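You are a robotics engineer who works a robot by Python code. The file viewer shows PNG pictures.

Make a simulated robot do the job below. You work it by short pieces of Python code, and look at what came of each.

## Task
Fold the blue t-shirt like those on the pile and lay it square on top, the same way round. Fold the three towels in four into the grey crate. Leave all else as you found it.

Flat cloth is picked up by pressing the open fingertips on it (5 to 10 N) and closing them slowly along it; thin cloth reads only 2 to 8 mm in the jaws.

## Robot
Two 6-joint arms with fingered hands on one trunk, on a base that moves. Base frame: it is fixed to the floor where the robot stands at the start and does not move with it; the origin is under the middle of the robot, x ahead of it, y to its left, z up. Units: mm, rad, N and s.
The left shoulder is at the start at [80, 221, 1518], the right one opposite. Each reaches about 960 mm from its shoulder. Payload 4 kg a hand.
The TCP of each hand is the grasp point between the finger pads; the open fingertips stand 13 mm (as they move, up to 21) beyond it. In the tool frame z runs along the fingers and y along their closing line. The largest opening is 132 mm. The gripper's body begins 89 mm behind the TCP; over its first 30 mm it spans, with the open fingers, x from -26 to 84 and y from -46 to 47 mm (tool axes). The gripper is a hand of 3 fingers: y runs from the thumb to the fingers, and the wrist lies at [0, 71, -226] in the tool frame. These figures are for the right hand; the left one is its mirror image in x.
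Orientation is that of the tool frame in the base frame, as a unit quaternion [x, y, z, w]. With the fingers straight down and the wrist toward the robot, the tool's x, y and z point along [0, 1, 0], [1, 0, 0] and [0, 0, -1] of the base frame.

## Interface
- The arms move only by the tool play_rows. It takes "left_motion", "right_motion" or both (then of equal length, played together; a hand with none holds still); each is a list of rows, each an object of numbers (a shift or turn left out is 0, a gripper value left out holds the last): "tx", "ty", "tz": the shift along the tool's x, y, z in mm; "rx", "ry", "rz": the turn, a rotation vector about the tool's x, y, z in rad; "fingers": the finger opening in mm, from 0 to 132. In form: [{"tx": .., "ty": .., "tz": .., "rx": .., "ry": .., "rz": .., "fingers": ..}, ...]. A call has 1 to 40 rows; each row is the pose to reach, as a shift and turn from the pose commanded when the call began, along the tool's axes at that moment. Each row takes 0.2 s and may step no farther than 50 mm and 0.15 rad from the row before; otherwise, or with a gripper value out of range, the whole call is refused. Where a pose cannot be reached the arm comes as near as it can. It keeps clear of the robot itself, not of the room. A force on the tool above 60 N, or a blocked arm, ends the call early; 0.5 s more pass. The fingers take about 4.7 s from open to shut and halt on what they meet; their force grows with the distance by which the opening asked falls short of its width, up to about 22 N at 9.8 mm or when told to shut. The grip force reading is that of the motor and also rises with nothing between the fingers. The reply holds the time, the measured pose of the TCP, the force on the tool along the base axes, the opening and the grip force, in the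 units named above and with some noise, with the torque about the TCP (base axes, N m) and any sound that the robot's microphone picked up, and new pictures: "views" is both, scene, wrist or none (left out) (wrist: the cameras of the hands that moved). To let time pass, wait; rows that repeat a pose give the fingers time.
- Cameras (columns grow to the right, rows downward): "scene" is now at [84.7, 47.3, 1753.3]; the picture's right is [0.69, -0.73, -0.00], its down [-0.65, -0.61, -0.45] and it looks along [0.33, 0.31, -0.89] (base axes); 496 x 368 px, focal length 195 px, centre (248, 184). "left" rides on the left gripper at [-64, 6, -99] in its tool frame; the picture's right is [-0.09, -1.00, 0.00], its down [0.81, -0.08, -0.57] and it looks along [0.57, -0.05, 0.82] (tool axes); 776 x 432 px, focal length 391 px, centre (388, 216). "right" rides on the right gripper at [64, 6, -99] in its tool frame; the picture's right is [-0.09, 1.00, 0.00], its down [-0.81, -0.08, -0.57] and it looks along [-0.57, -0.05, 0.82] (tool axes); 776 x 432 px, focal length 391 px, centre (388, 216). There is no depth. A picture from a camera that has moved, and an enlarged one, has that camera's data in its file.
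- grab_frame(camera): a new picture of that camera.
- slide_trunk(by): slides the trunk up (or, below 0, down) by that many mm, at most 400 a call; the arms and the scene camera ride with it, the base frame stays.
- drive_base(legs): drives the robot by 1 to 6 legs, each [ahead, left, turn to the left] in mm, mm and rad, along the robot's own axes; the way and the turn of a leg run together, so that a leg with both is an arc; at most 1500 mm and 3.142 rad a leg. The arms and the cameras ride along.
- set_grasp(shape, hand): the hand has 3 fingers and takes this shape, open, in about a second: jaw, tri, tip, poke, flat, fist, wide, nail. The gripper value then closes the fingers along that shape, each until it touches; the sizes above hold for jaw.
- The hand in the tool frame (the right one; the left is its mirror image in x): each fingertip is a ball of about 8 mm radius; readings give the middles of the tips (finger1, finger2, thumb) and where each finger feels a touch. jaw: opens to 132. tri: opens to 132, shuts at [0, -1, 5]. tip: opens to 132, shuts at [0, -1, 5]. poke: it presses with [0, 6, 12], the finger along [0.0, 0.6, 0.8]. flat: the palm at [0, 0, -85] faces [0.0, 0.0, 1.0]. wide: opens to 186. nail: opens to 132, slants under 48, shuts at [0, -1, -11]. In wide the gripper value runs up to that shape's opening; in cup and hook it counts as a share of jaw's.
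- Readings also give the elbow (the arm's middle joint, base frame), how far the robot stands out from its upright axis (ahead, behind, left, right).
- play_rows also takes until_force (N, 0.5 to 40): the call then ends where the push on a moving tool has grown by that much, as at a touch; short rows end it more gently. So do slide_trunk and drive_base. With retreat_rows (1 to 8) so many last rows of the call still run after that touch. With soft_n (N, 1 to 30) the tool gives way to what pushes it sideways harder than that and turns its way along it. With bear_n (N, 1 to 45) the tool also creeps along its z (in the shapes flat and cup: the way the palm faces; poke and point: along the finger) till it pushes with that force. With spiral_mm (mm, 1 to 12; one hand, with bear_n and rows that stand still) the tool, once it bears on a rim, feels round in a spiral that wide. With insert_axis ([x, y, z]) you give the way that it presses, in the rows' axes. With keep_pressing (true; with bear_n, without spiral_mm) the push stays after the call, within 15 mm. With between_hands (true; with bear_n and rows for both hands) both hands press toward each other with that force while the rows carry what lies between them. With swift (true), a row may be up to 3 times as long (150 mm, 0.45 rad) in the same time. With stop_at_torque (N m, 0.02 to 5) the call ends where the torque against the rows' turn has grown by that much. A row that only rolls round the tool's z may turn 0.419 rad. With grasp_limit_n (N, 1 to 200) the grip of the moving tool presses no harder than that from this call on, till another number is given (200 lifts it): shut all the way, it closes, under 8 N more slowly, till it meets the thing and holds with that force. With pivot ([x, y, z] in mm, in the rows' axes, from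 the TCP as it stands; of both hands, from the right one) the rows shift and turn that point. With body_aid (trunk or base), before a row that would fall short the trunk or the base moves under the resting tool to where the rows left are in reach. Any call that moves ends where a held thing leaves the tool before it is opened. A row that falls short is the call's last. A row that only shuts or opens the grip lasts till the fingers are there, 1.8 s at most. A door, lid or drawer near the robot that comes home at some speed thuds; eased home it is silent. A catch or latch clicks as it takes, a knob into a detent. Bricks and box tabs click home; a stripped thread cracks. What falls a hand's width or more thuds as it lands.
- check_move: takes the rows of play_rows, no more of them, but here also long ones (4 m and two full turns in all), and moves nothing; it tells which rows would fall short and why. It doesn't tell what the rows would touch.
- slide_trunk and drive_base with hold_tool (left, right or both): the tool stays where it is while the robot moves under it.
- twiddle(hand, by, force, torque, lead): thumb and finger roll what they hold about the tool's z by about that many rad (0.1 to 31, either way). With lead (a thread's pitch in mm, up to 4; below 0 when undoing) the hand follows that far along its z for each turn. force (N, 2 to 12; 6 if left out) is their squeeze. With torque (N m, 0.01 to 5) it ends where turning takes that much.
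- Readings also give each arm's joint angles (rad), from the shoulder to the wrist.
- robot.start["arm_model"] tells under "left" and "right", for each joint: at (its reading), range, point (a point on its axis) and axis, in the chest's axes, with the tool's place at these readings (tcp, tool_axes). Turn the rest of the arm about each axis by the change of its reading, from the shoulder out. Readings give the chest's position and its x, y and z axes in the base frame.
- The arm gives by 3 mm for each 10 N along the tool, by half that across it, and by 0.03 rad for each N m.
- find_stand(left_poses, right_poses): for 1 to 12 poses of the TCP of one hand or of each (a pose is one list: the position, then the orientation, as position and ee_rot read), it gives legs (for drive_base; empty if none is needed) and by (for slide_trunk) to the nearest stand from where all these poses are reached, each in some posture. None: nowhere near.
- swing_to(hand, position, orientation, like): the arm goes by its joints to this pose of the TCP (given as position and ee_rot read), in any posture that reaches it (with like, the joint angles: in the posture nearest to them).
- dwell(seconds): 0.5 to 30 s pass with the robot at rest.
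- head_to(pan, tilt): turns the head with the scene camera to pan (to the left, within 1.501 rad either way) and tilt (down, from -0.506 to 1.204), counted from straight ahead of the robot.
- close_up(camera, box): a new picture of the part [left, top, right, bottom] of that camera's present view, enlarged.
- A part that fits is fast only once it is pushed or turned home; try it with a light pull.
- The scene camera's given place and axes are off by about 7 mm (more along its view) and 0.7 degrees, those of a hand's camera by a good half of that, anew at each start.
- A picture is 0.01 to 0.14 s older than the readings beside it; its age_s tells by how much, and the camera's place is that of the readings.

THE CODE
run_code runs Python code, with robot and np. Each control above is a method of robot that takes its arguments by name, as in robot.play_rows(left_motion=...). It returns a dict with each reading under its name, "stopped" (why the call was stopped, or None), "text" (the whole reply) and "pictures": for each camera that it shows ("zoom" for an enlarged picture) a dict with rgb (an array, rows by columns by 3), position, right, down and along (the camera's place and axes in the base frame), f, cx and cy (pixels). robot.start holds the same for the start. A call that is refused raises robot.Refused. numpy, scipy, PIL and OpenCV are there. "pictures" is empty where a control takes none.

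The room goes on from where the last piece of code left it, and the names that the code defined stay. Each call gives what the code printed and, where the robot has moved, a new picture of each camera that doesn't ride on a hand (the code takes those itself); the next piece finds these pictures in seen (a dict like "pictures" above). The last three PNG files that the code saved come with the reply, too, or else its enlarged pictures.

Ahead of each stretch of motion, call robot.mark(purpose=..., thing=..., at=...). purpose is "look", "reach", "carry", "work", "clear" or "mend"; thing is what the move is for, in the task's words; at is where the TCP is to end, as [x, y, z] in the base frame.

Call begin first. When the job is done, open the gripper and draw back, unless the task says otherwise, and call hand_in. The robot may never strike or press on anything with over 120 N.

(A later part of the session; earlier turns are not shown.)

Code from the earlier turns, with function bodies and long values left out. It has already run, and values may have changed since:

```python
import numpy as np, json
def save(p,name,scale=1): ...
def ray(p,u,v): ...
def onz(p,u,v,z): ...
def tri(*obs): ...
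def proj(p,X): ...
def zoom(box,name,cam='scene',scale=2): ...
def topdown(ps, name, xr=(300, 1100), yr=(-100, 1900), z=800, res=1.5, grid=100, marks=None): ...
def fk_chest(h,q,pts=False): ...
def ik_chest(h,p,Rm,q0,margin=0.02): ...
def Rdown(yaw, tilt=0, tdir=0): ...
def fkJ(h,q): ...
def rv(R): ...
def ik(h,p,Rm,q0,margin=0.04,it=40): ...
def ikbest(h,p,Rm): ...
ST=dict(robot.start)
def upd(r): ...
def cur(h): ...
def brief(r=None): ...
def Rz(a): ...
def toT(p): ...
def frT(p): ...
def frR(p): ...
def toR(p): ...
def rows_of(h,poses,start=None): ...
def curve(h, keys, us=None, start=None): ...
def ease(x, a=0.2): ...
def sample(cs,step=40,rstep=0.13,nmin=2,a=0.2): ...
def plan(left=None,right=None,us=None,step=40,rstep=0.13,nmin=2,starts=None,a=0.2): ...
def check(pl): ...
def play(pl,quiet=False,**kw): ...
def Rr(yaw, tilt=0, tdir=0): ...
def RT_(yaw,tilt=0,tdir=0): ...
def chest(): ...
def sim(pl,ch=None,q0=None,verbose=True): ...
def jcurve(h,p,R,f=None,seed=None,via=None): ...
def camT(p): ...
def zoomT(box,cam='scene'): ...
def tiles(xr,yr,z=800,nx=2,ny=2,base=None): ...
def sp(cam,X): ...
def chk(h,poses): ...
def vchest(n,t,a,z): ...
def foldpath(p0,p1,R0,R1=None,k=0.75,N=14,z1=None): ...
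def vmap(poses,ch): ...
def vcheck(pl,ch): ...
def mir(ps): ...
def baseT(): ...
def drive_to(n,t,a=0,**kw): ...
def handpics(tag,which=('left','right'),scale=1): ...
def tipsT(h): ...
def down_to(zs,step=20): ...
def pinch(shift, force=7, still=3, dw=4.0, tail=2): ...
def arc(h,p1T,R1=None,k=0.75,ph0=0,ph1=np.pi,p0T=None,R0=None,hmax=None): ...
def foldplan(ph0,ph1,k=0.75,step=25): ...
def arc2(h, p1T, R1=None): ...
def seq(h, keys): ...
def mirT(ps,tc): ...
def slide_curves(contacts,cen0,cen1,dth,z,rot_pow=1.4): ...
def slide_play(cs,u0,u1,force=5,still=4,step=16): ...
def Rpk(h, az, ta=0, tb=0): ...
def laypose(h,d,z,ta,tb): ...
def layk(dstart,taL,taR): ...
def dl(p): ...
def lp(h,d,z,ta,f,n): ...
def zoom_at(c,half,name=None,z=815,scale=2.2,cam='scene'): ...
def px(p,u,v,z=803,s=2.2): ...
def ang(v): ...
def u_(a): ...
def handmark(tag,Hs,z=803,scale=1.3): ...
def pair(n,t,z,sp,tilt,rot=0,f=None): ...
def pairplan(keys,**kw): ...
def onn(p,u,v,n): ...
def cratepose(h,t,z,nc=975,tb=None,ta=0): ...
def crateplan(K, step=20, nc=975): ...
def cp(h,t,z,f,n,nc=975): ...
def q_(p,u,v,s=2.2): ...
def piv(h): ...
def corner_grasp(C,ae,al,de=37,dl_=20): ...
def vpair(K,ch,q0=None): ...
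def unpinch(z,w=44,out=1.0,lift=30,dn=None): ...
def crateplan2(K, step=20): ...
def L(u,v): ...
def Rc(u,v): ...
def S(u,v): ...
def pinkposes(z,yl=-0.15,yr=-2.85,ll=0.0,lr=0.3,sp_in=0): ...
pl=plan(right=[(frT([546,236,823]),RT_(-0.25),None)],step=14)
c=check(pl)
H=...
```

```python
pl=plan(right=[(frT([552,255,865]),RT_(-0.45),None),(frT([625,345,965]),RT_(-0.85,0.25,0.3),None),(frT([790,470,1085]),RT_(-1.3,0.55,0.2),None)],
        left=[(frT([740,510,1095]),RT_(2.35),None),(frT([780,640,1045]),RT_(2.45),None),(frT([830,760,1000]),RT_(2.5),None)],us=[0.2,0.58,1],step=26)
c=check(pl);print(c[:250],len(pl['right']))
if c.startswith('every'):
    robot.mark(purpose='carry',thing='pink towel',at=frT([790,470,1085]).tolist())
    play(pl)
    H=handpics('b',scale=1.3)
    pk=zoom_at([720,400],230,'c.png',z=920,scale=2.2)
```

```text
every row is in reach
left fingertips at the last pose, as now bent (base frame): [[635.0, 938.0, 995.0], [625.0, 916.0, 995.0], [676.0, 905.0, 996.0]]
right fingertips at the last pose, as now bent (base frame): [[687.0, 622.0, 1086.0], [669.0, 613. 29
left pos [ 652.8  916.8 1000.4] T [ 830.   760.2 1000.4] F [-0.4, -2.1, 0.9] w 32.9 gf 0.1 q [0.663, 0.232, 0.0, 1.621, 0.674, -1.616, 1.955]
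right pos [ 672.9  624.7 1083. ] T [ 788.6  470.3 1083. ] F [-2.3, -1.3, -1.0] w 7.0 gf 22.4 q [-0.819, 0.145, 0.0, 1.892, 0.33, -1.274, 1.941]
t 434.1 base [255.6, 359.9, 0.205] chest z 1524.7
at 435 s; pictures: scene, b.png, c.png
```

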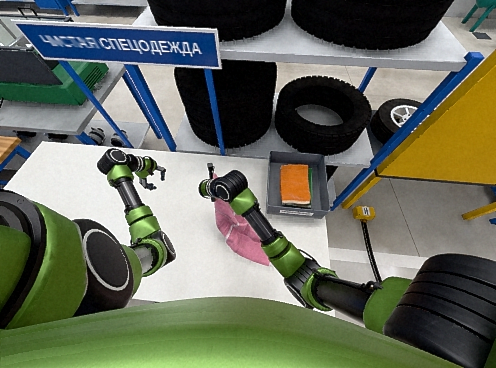

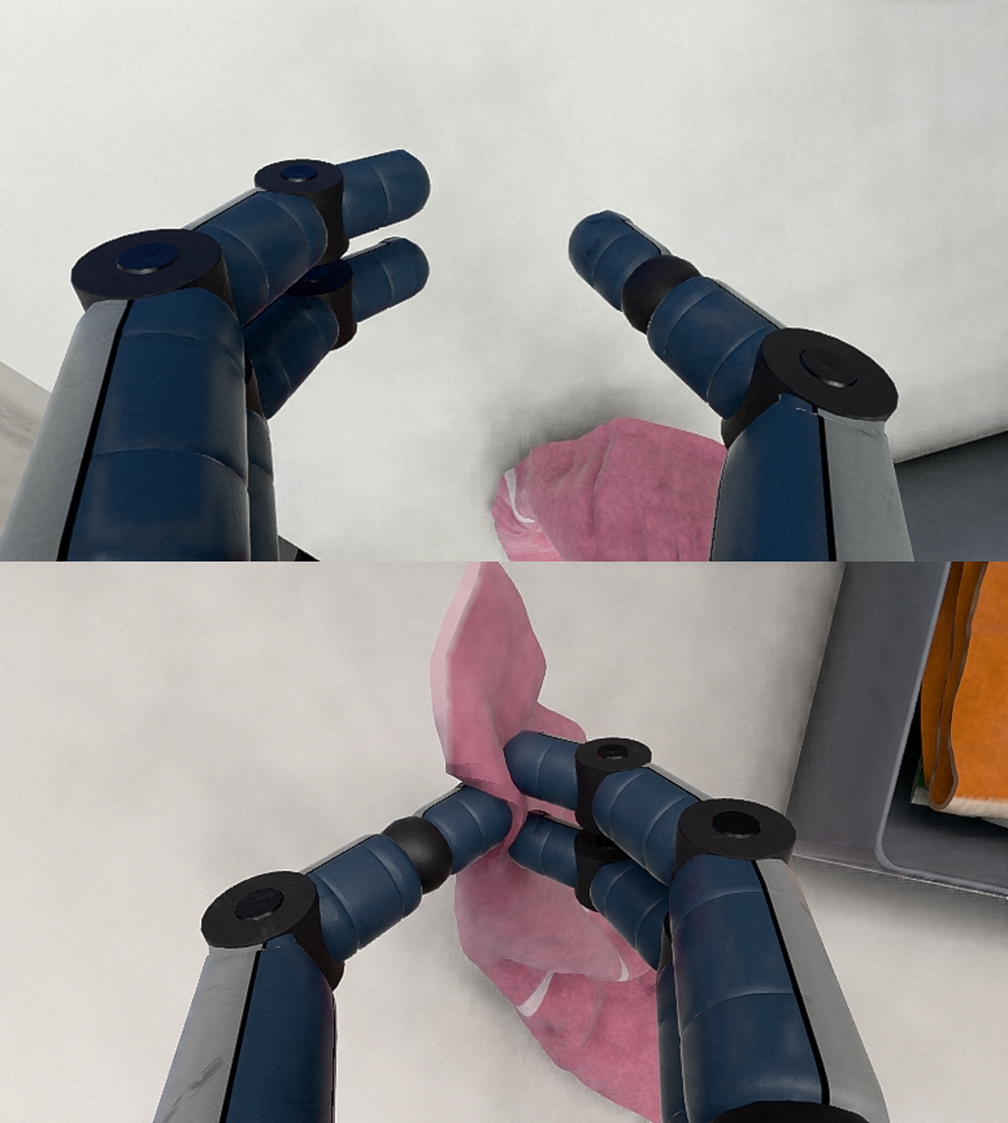

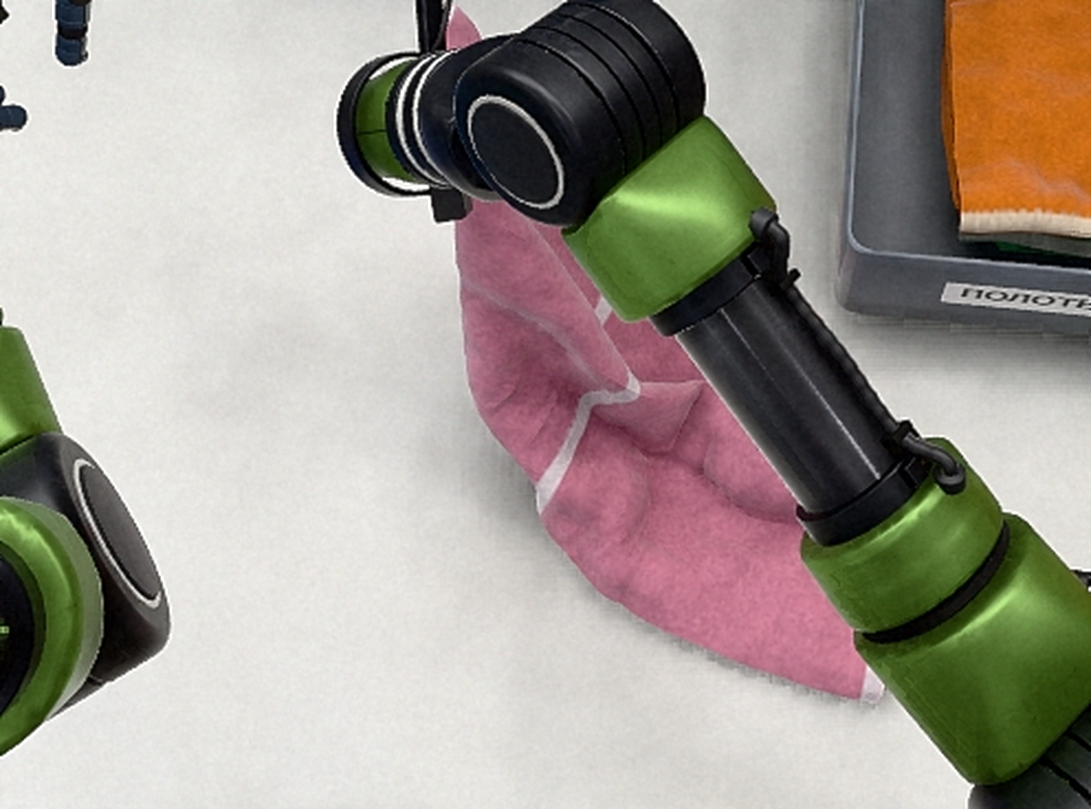

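```python
zl=zoomT([340,290,600,432],'left');save(zl,'a.png',1.6)
zr=zoomT([300,180,620,432],'right');save(zr,'b.png',1.6)
pk=zoom_at([670,340],150,'c.png',z=830,scale=2.2)
```

```text
at 435 s; pictures: a.png, b.png, c.png
```

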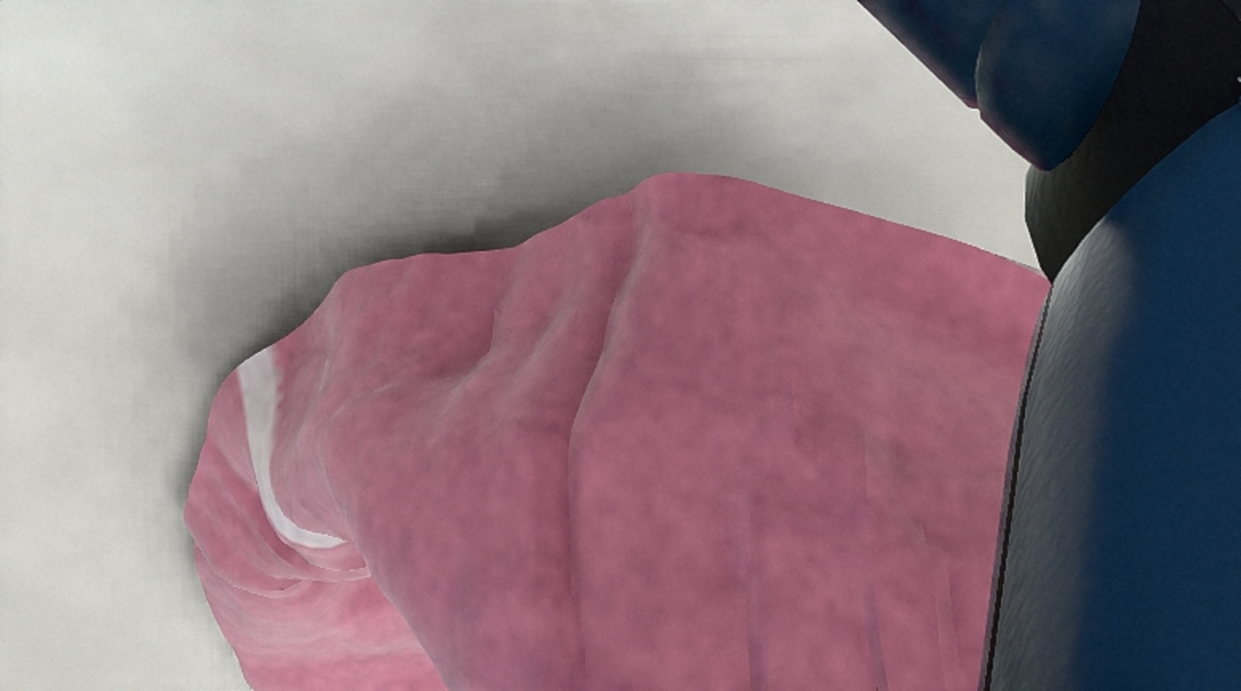

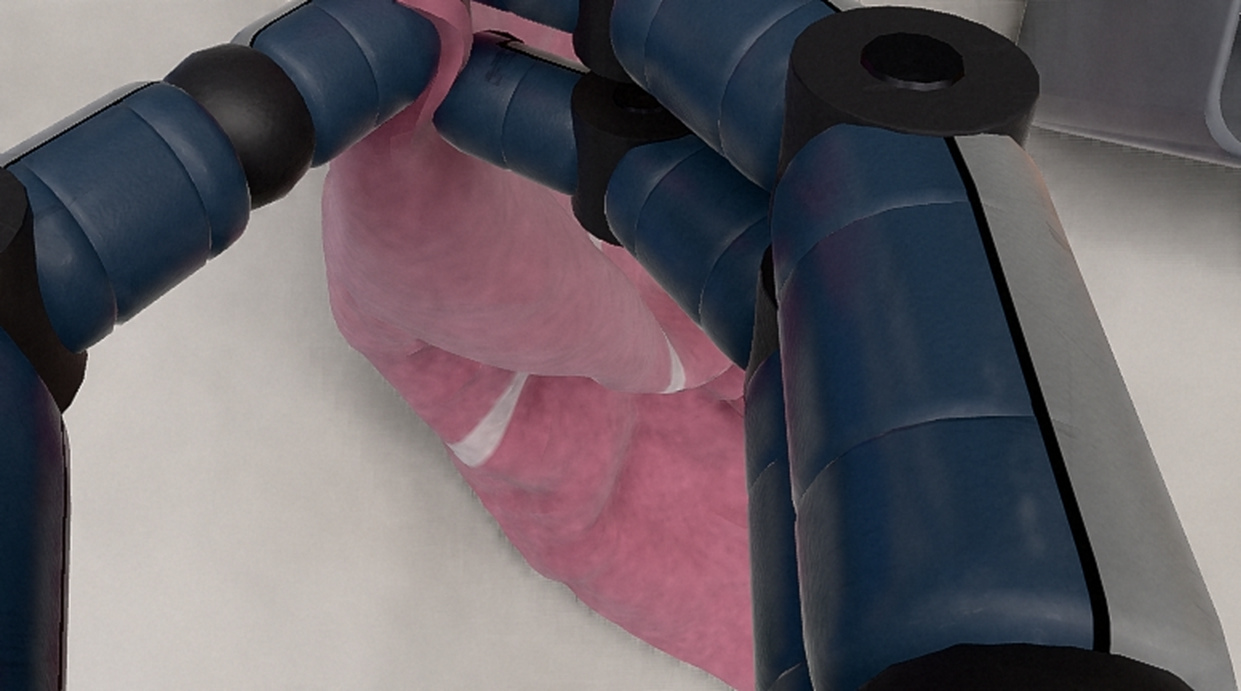

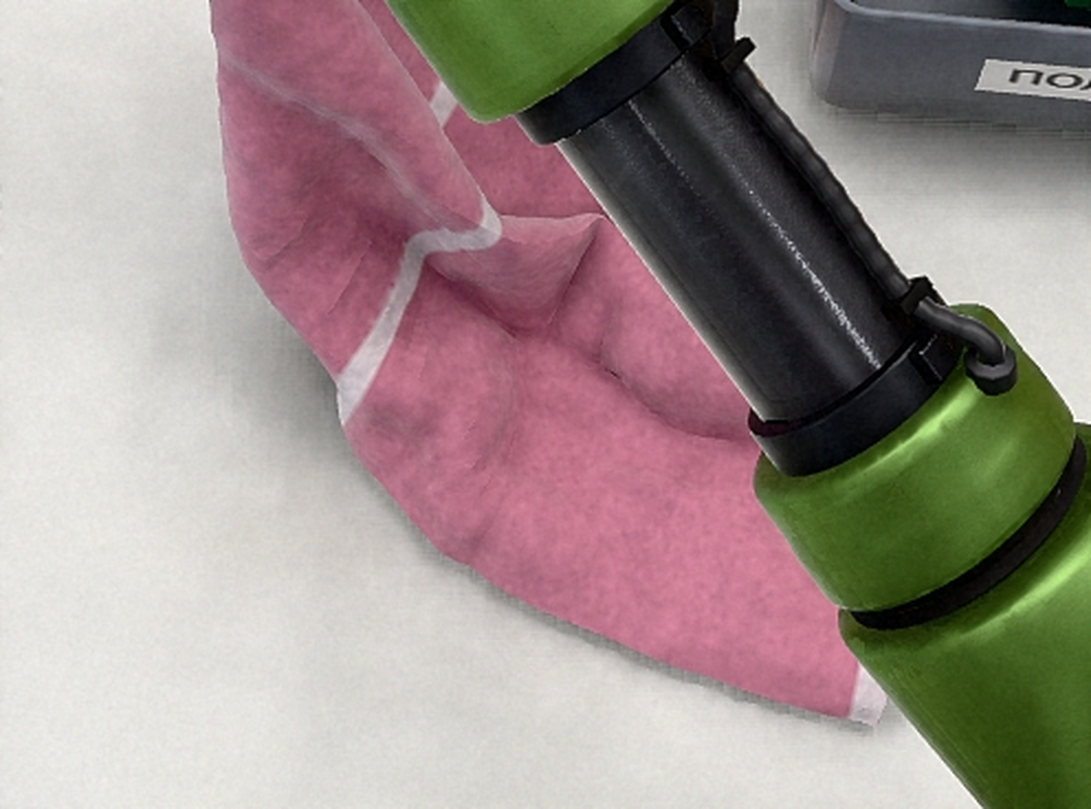

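```python
for nm,u,v,z in[('striped corner',876,725,803),('edge',660,662,803),('edge2',450,555,805),('mid stripe',345,422,808),('fold',245,262,815)]:
    print(nm,px(pk,u,v,z).round())
print(tri((zl,655/1.6,175/1.6),(zr,335/1.6,320/1.6)))
print(tri((zl,255/1.6,358/1.6),(zr,462/1.6,455/1.6),(pk,342/2.2,400/2.2)))
ts=tiles((450,950),(100,650),z=803,nx=2,ny=2)
topdown(ts,'a.png',(450,950),(50,650),z=803,res=0.6,grid=50)
```

```text
striped corner [551. 211. 803.]
edge [566. 297. 803.]
edge2 [598. 384. 805.]
mid stripe [646. 434. 808.]
fold [706. 485. 815.]
(array([731. , 482.2, 838.1]), [41.0, 41.0])
(array([645.5, 435.6, 809.1]), [7.3, 8.3, 8.3])
at 435 s; pictures: a.png
```

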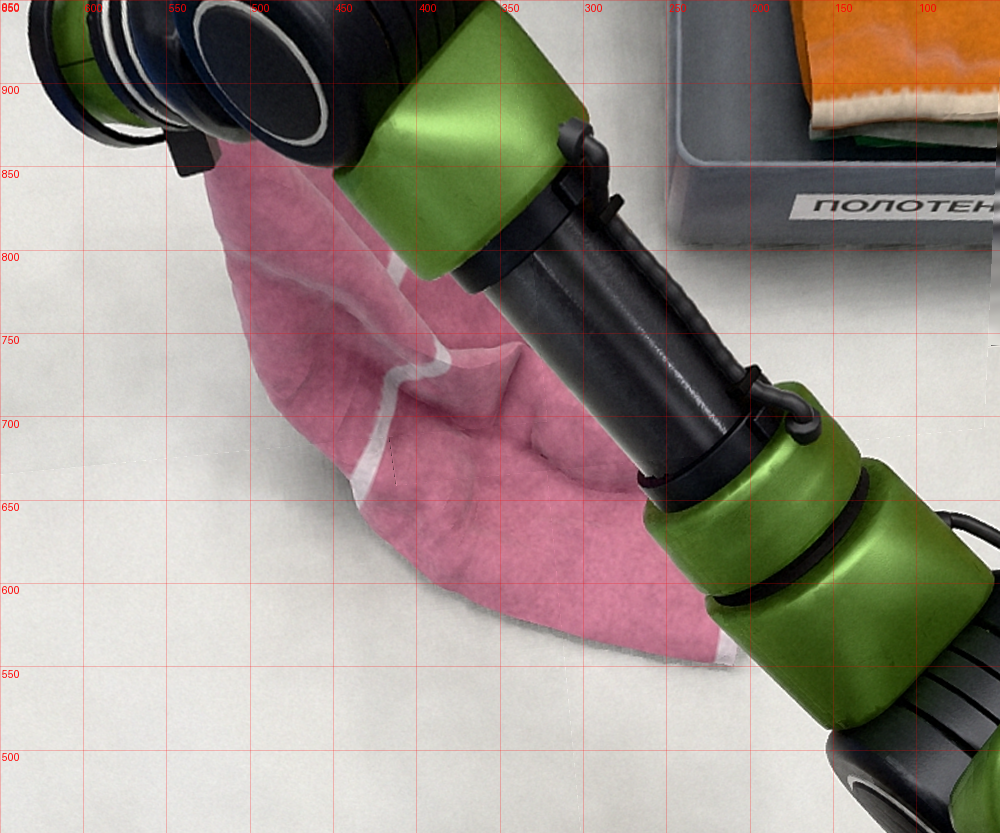

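```python
pl=plan(right=[(frT([835,515,1190]),RT_(-1.45,0.78,0.15),None),(frT([880,560,1285]),RT_(-1.55,1.0,0.1),None)],
        left=[(frT([845,800,1010]),RT_(2.6,0.2,-1.6),40),(frT([860,830,1020]),RT_(2.75,0.45,-1.6),50)],us=[0.5,1],step=26)
c=check(pl);print(c[:250],len(pl['right']))
if c.startswith('every'):
    robot.mark(purpose='carry',thing='pink towel',at=frT([880,560,1285]).tolist())
    play(pl)
    H=handpics('b',scale=1.3)
    pk=zoom_at([800,480],230,'c.png',z=980,scale=2.2)
```

```text
every row is in reach
left fingertips at the last pose, as now bent (base frame): [[646.0, 1003.0, 1007.0], [641.0, 982.0, 1017.0], [693.0, 985.0, 1020.0]]
right fingertips at the last pose, as now bent (base frame): [[755.0, 726.0, 1292.0], [742.0,  13
left pos [ 668.   991.2 1019.5] T [ 860.4  829.7 1019.5] F [-0.9, -3.5, 1.7] w 49.0 gf 0.2 q [0.838, 0.585, 0.0, 1.044, 0.939, -1.623, 2.128]
right pos [ 743.3  731.3 1284.8] T [ 879.7  559.8 1284.8] F [-2.9, -1.3, -1.4] w 6.6 gf 22.1 q [-0.939, 0.468, 0.0, 1.82, -0.075, -1.096, 2.077]
t 438.0 base [255.6, 359.9, 0.205] chest z 1524.7
at 440 s; pictures: scene, b.png, c.png
```

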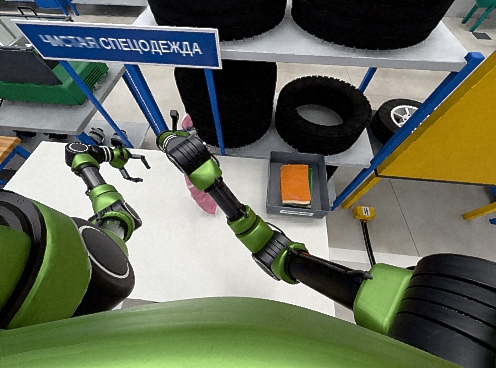

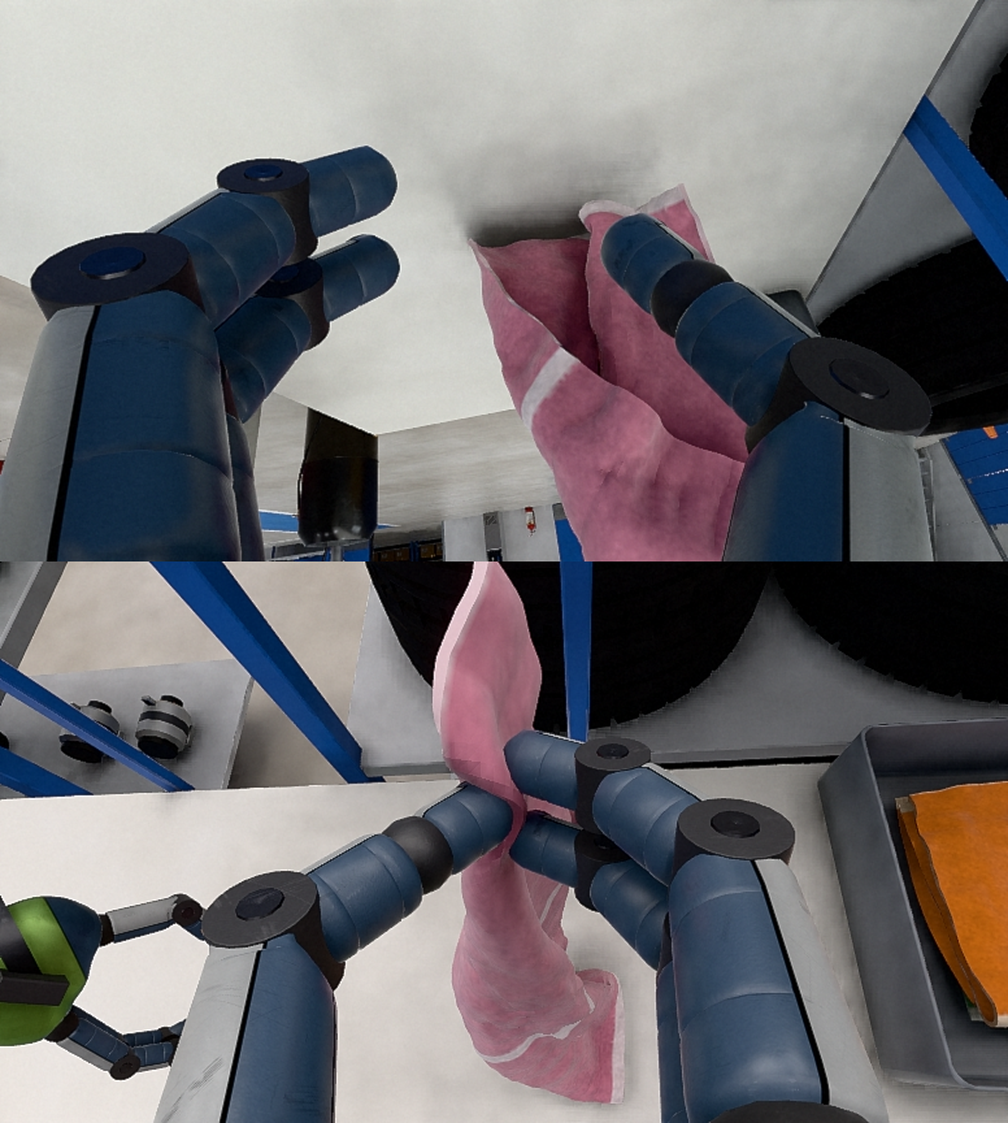

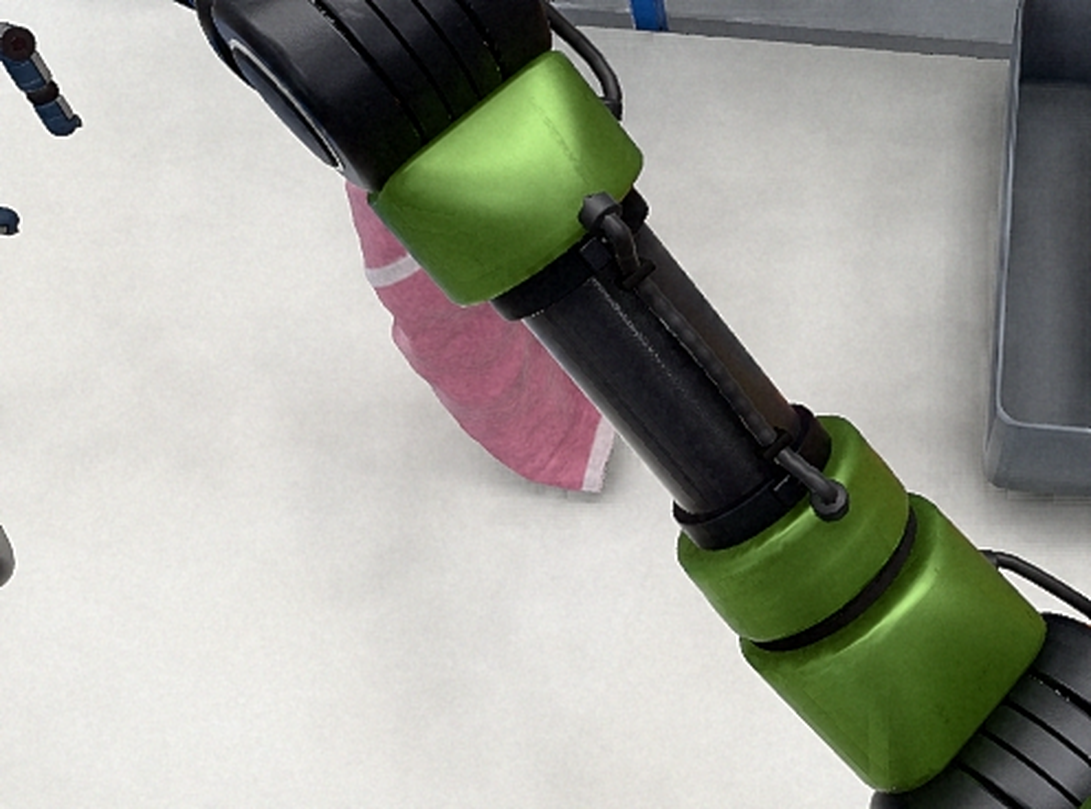

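```python
zl=zoomT([330,120,776,432],'left');save(zl,'a.png',1.6)
zr=zoomT([300,200,560,432],'right');save(zr,'b.png',1.6)
Lc=H['left'];Rr_=H['right']
print(Lc['position'],Lc['along'])
print('far striped',onz(Lc,683/1.3,186/1.3,803).round(),onz(Lc,683/1.3,186/1.3,830).round(),'pleat',onz(Lc,585/1.3,210/1.3,803).round(),'wall foot',onz(Lc,472/1.3,240/1.3,803).round())
print('near striped',px(pk,600,492).round(),onz(Rr_,622/1.3,(1103-561)/1.3,803).round(),onz(Rr_,612/1.3,(975-561)/1.3,803).round())
print('mid stripe',tri((Lc,530/1.3,420/1.3),(pk,368/2.2,275/2.2),(Rr_,478/1.3,(1056-561)/1.3)))
```

```text
[ 880.1  928.2 1081.9] [-0.2 -0.9 -0.5]
far striped [970. 539. 803.] [961. 576. 830.] pleat [882. 541. 803.] wall foot [772. 539. 803.]
near striped [776. 502. 803.] [777. 509. 803.] [903. 510. 803.]
mid stripe (array([ 820.9,  618. , 1001.7]), [1.9, 2.5, 3.0])
at 443 s; pictures: a.png, b.png
```

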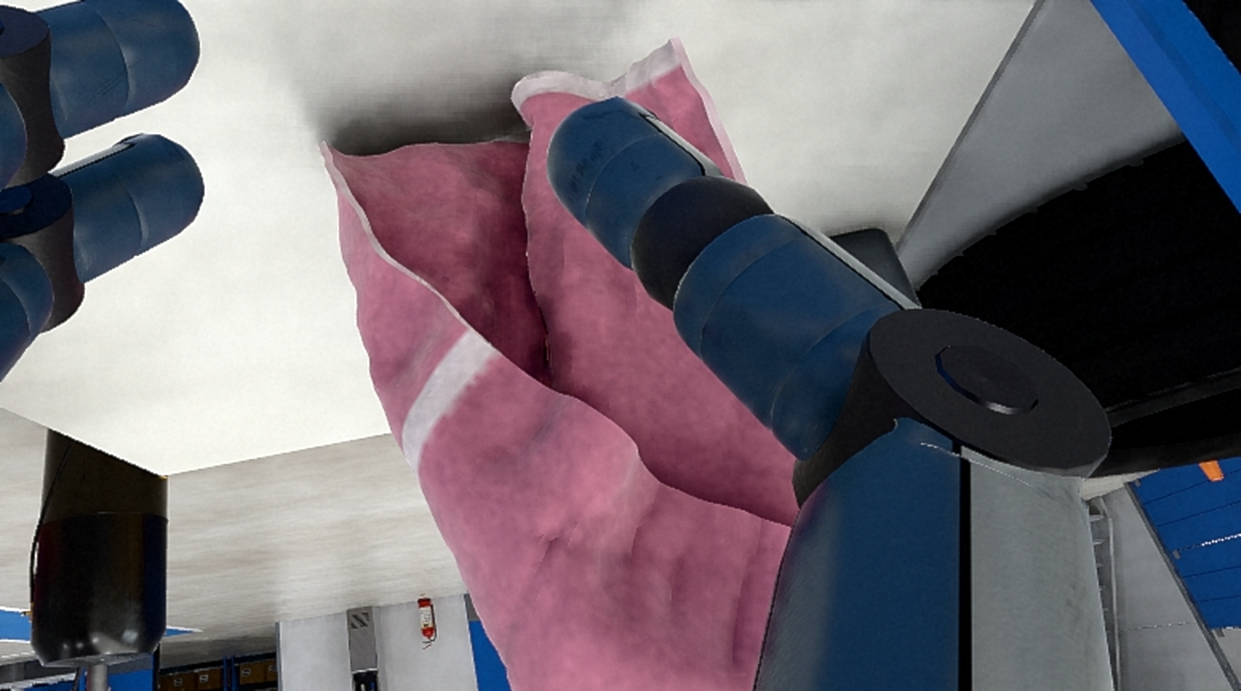

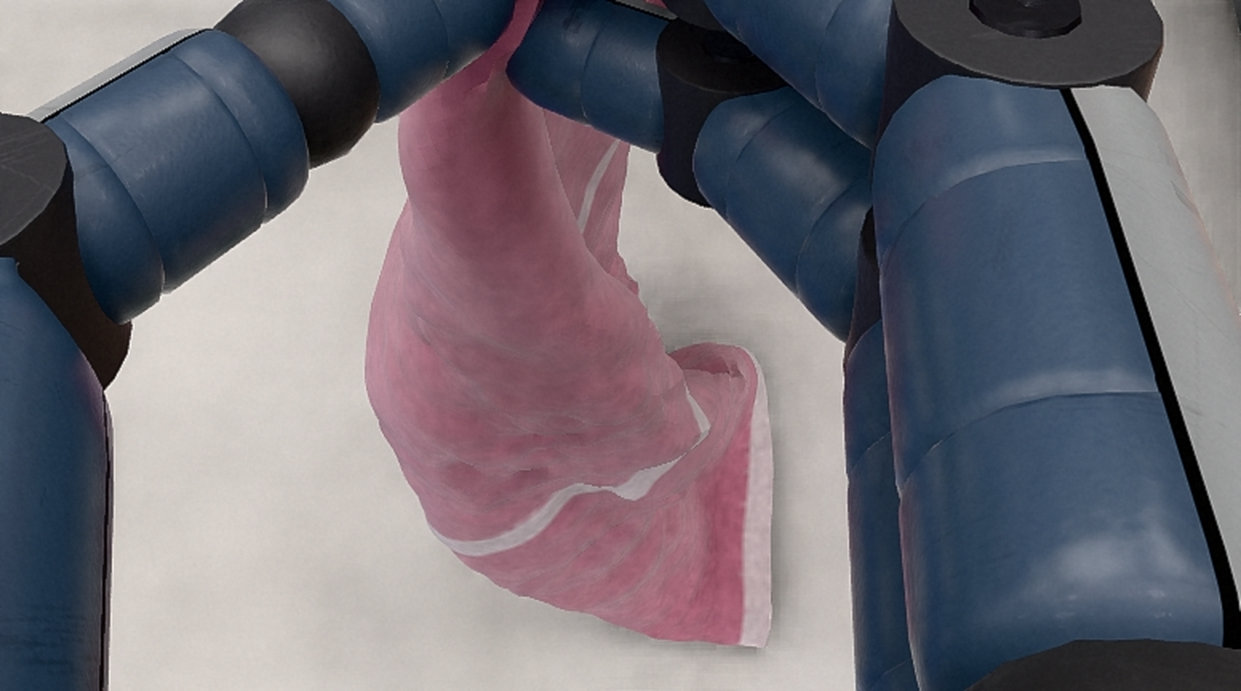

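```python
pl=plan(right=[(frT([915,535,1345]),RT_(-1.1,1.0,0.55),None),(frT([965,485,1345]),RT_(-0.4,1.0,1.25),None)],us=[0.45,1],step=16,rstep=0.075)
c=check(pl);print(c[:250],len(pl['right']))
if c.startswith('every'):
    robot.mark(purpose='work',thing='pink towel',at=frT([965,485,1345]).tolist())
    play(pl)
    H=handpics('b',scale=1.3)
    pk=zoom_at([930,480],230,'c.png',z=950,scale=2.2)
```

```text
every row is in reach
right fingertips at the last pose, as now bent (base frame): [[853.0, 685.0, 1352.0], [849.0, 672.0, 1332.0], [836.0, 677.0, 1346.0]] 23
left pos [ 668.1  991.4 1019.5] T [ 860.5  829.9 1019.5] F [-0.8, -3.5, 1.5] w 49.0 gf 0.0 q [0.841, 0.583, 0.0, 1.045, 0.939, -1.625, 2.128]
right pos [ 842.7  676.1 1344.9] T [ 965.4  485.1 1344.9] F [-0.8, -3.3, -0.7] w 6.6 gf 22.0 q [-0.346, 0.815, 0.0, 1.382, 1.307, -1.868, 1.012]
t 448.4 base [255.6, 359.9, 0.205] chest z 1524.7
at 449 s; pictures: scene, b.png, c.png
```

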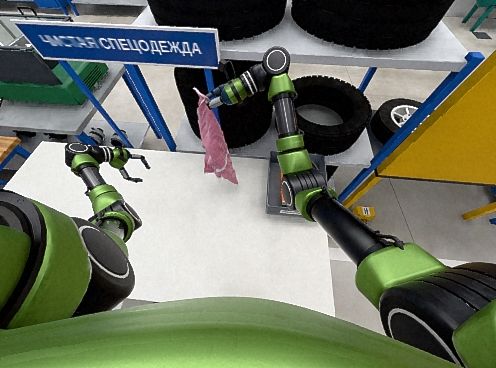

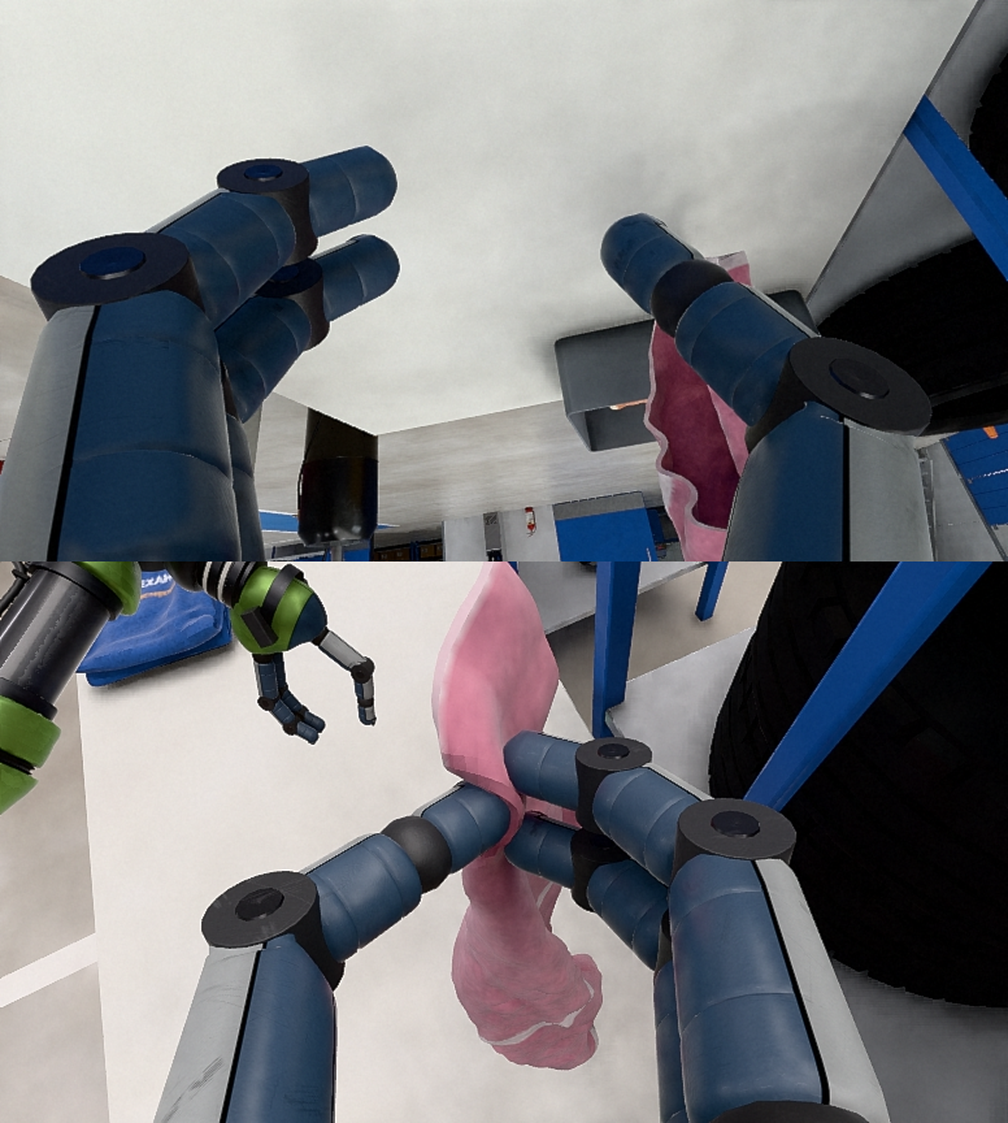

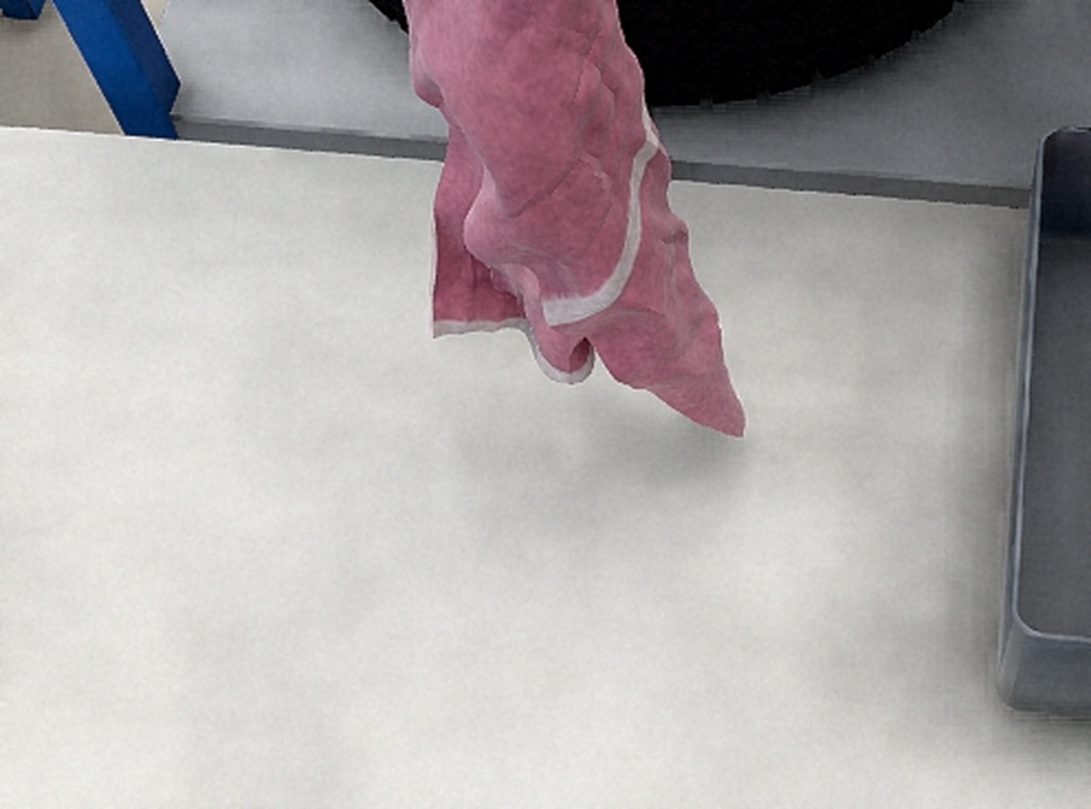

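```python
print('C4',tri((H['left'],746/1.3,252/1.3),(pk,433/2.2,337/2.2)))
print('C3',tri((H['right'],565/1.3,(1068-561)/1.3),(pk,743/2.2,435/2.2)))
print('pleat',[px(pk,570,383,z).round() for z in(830,850,870)])
z2=zoom_at([960,480],130,'c.png',z=870,scale=2.2)
```

```text
C4 (array([972.5, 589.1, 901.4]), [11.6, 11.6])
C3 (array([931. , 414.4, 865.2]), [6.9, 6.9])
pleat [array([978., 521., 830.]), array([966., 516., 850.]), array([955., 512., 870.])]
at 449 s; pictures: c.png
```

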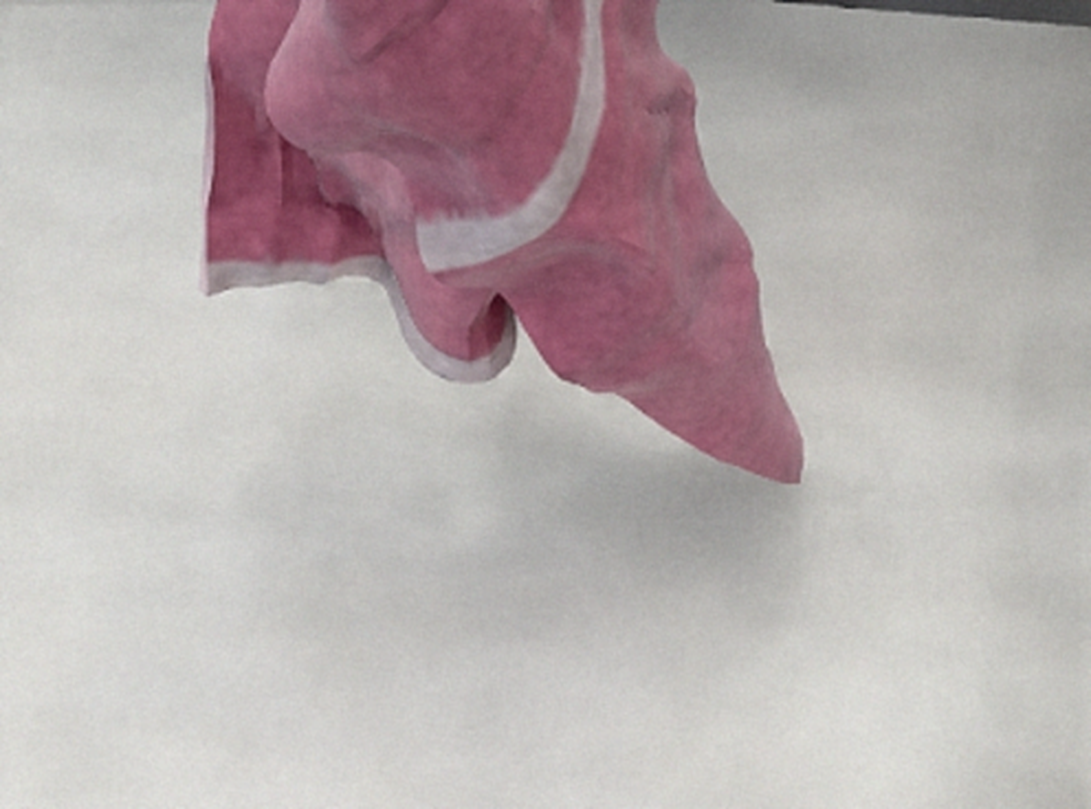

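```python
for end in ((665,600,1040),(690,580,1040)):
    pl=plan(right=[(frT([945,497,1310]),RT_(-0.4,1.0,1.25),None),(frT([865,535,1262]),RT_(-0.45,0.92,1.2),None),(frT([770,570,1160]),RT_(-0.5,0.8,1.15),None),(frT(end),RT_(-0.55,0.6,1.1),None)],step=24,rstep=0.075)
    c=check(pl);print(c[:250],len(pl['right']))
    if c.startswith('every'):break
if c.startswith('every'):
    robot.mark(purpose='work',thing='pink towel',at=frT(end).tolist())
    play(pl)
    H=handpics('b',scale=1.3)
    pk=zoom_at([830,510],200,'c.png',z=820,scale=2.2)
```

```text
every row is in reach
right fingertips at the last pose, as now bent (base frame): [[536.0, 734.0, 1043.0], [528.0, 716.0, 1030.0], [518.0, 728.0, 1039.0]] 25
left pos [ 668.   991.3 1019.5] T [ 860.4  829.8 1019.5] F [-1.0, -3.6, 1.6] w 49.0 gf 0.2 q [0.838, 0.586, 0.0, 1.04, 0.939, -1.623, 2.128]
right pos [ 525.   725.3 1039.5] T [ 665.   599.6 1039.5] F [-2.1, -2.5, -0.2] w 6.3 gf 22.2 q [-0.956, 0.209, 0.0, 1.639, 0.805, -1.374, 1.306]
t 454.6 base [255.6, 359.9, 0.205] chest z 1524.7
at 455 s; pictures: scene, b.png, c.png
```

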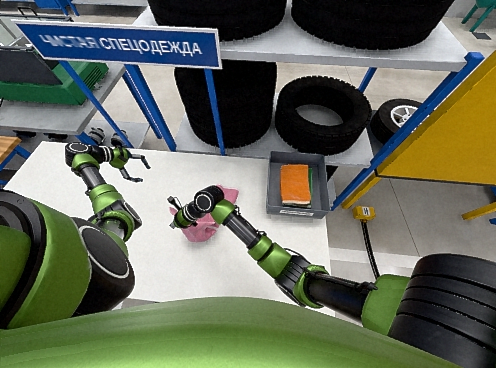

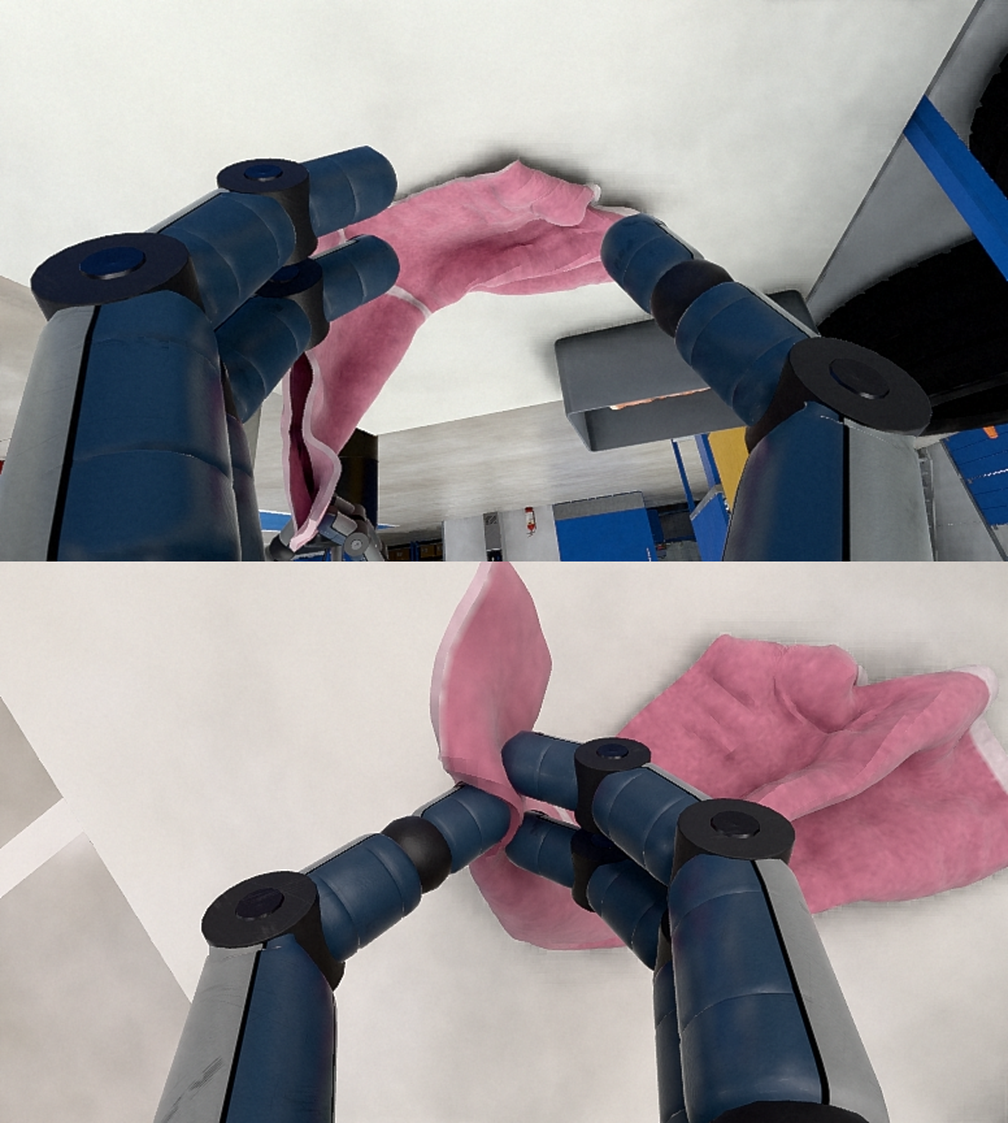

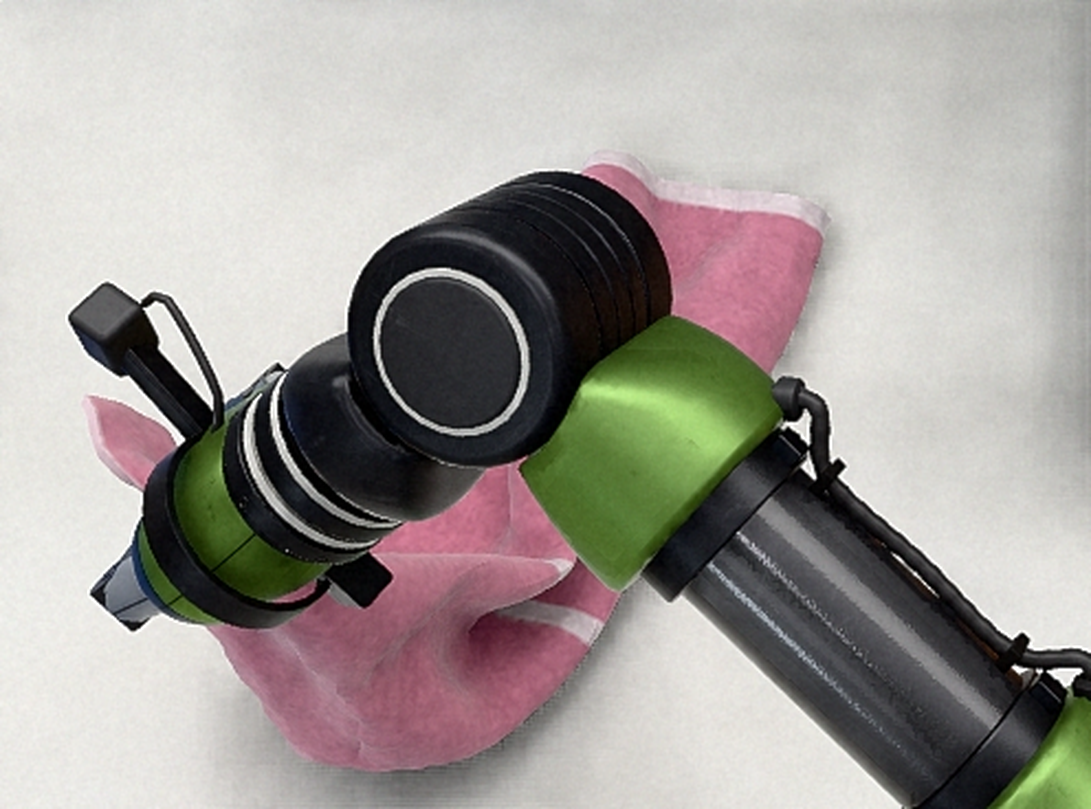

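```python
zl=zoomT([330,90,520,200],'left');save(zl,'a.png',1.6)
zr=zoomT([490,20,776,200],'right');save(zr,'b.png',1.6)
topdown([H['right']],'c.png',(650,1000),(350,750),z=808,res=0.45,grid=50)
```

```text
at 455 s; pictures: a.png, b.png, c.png
```

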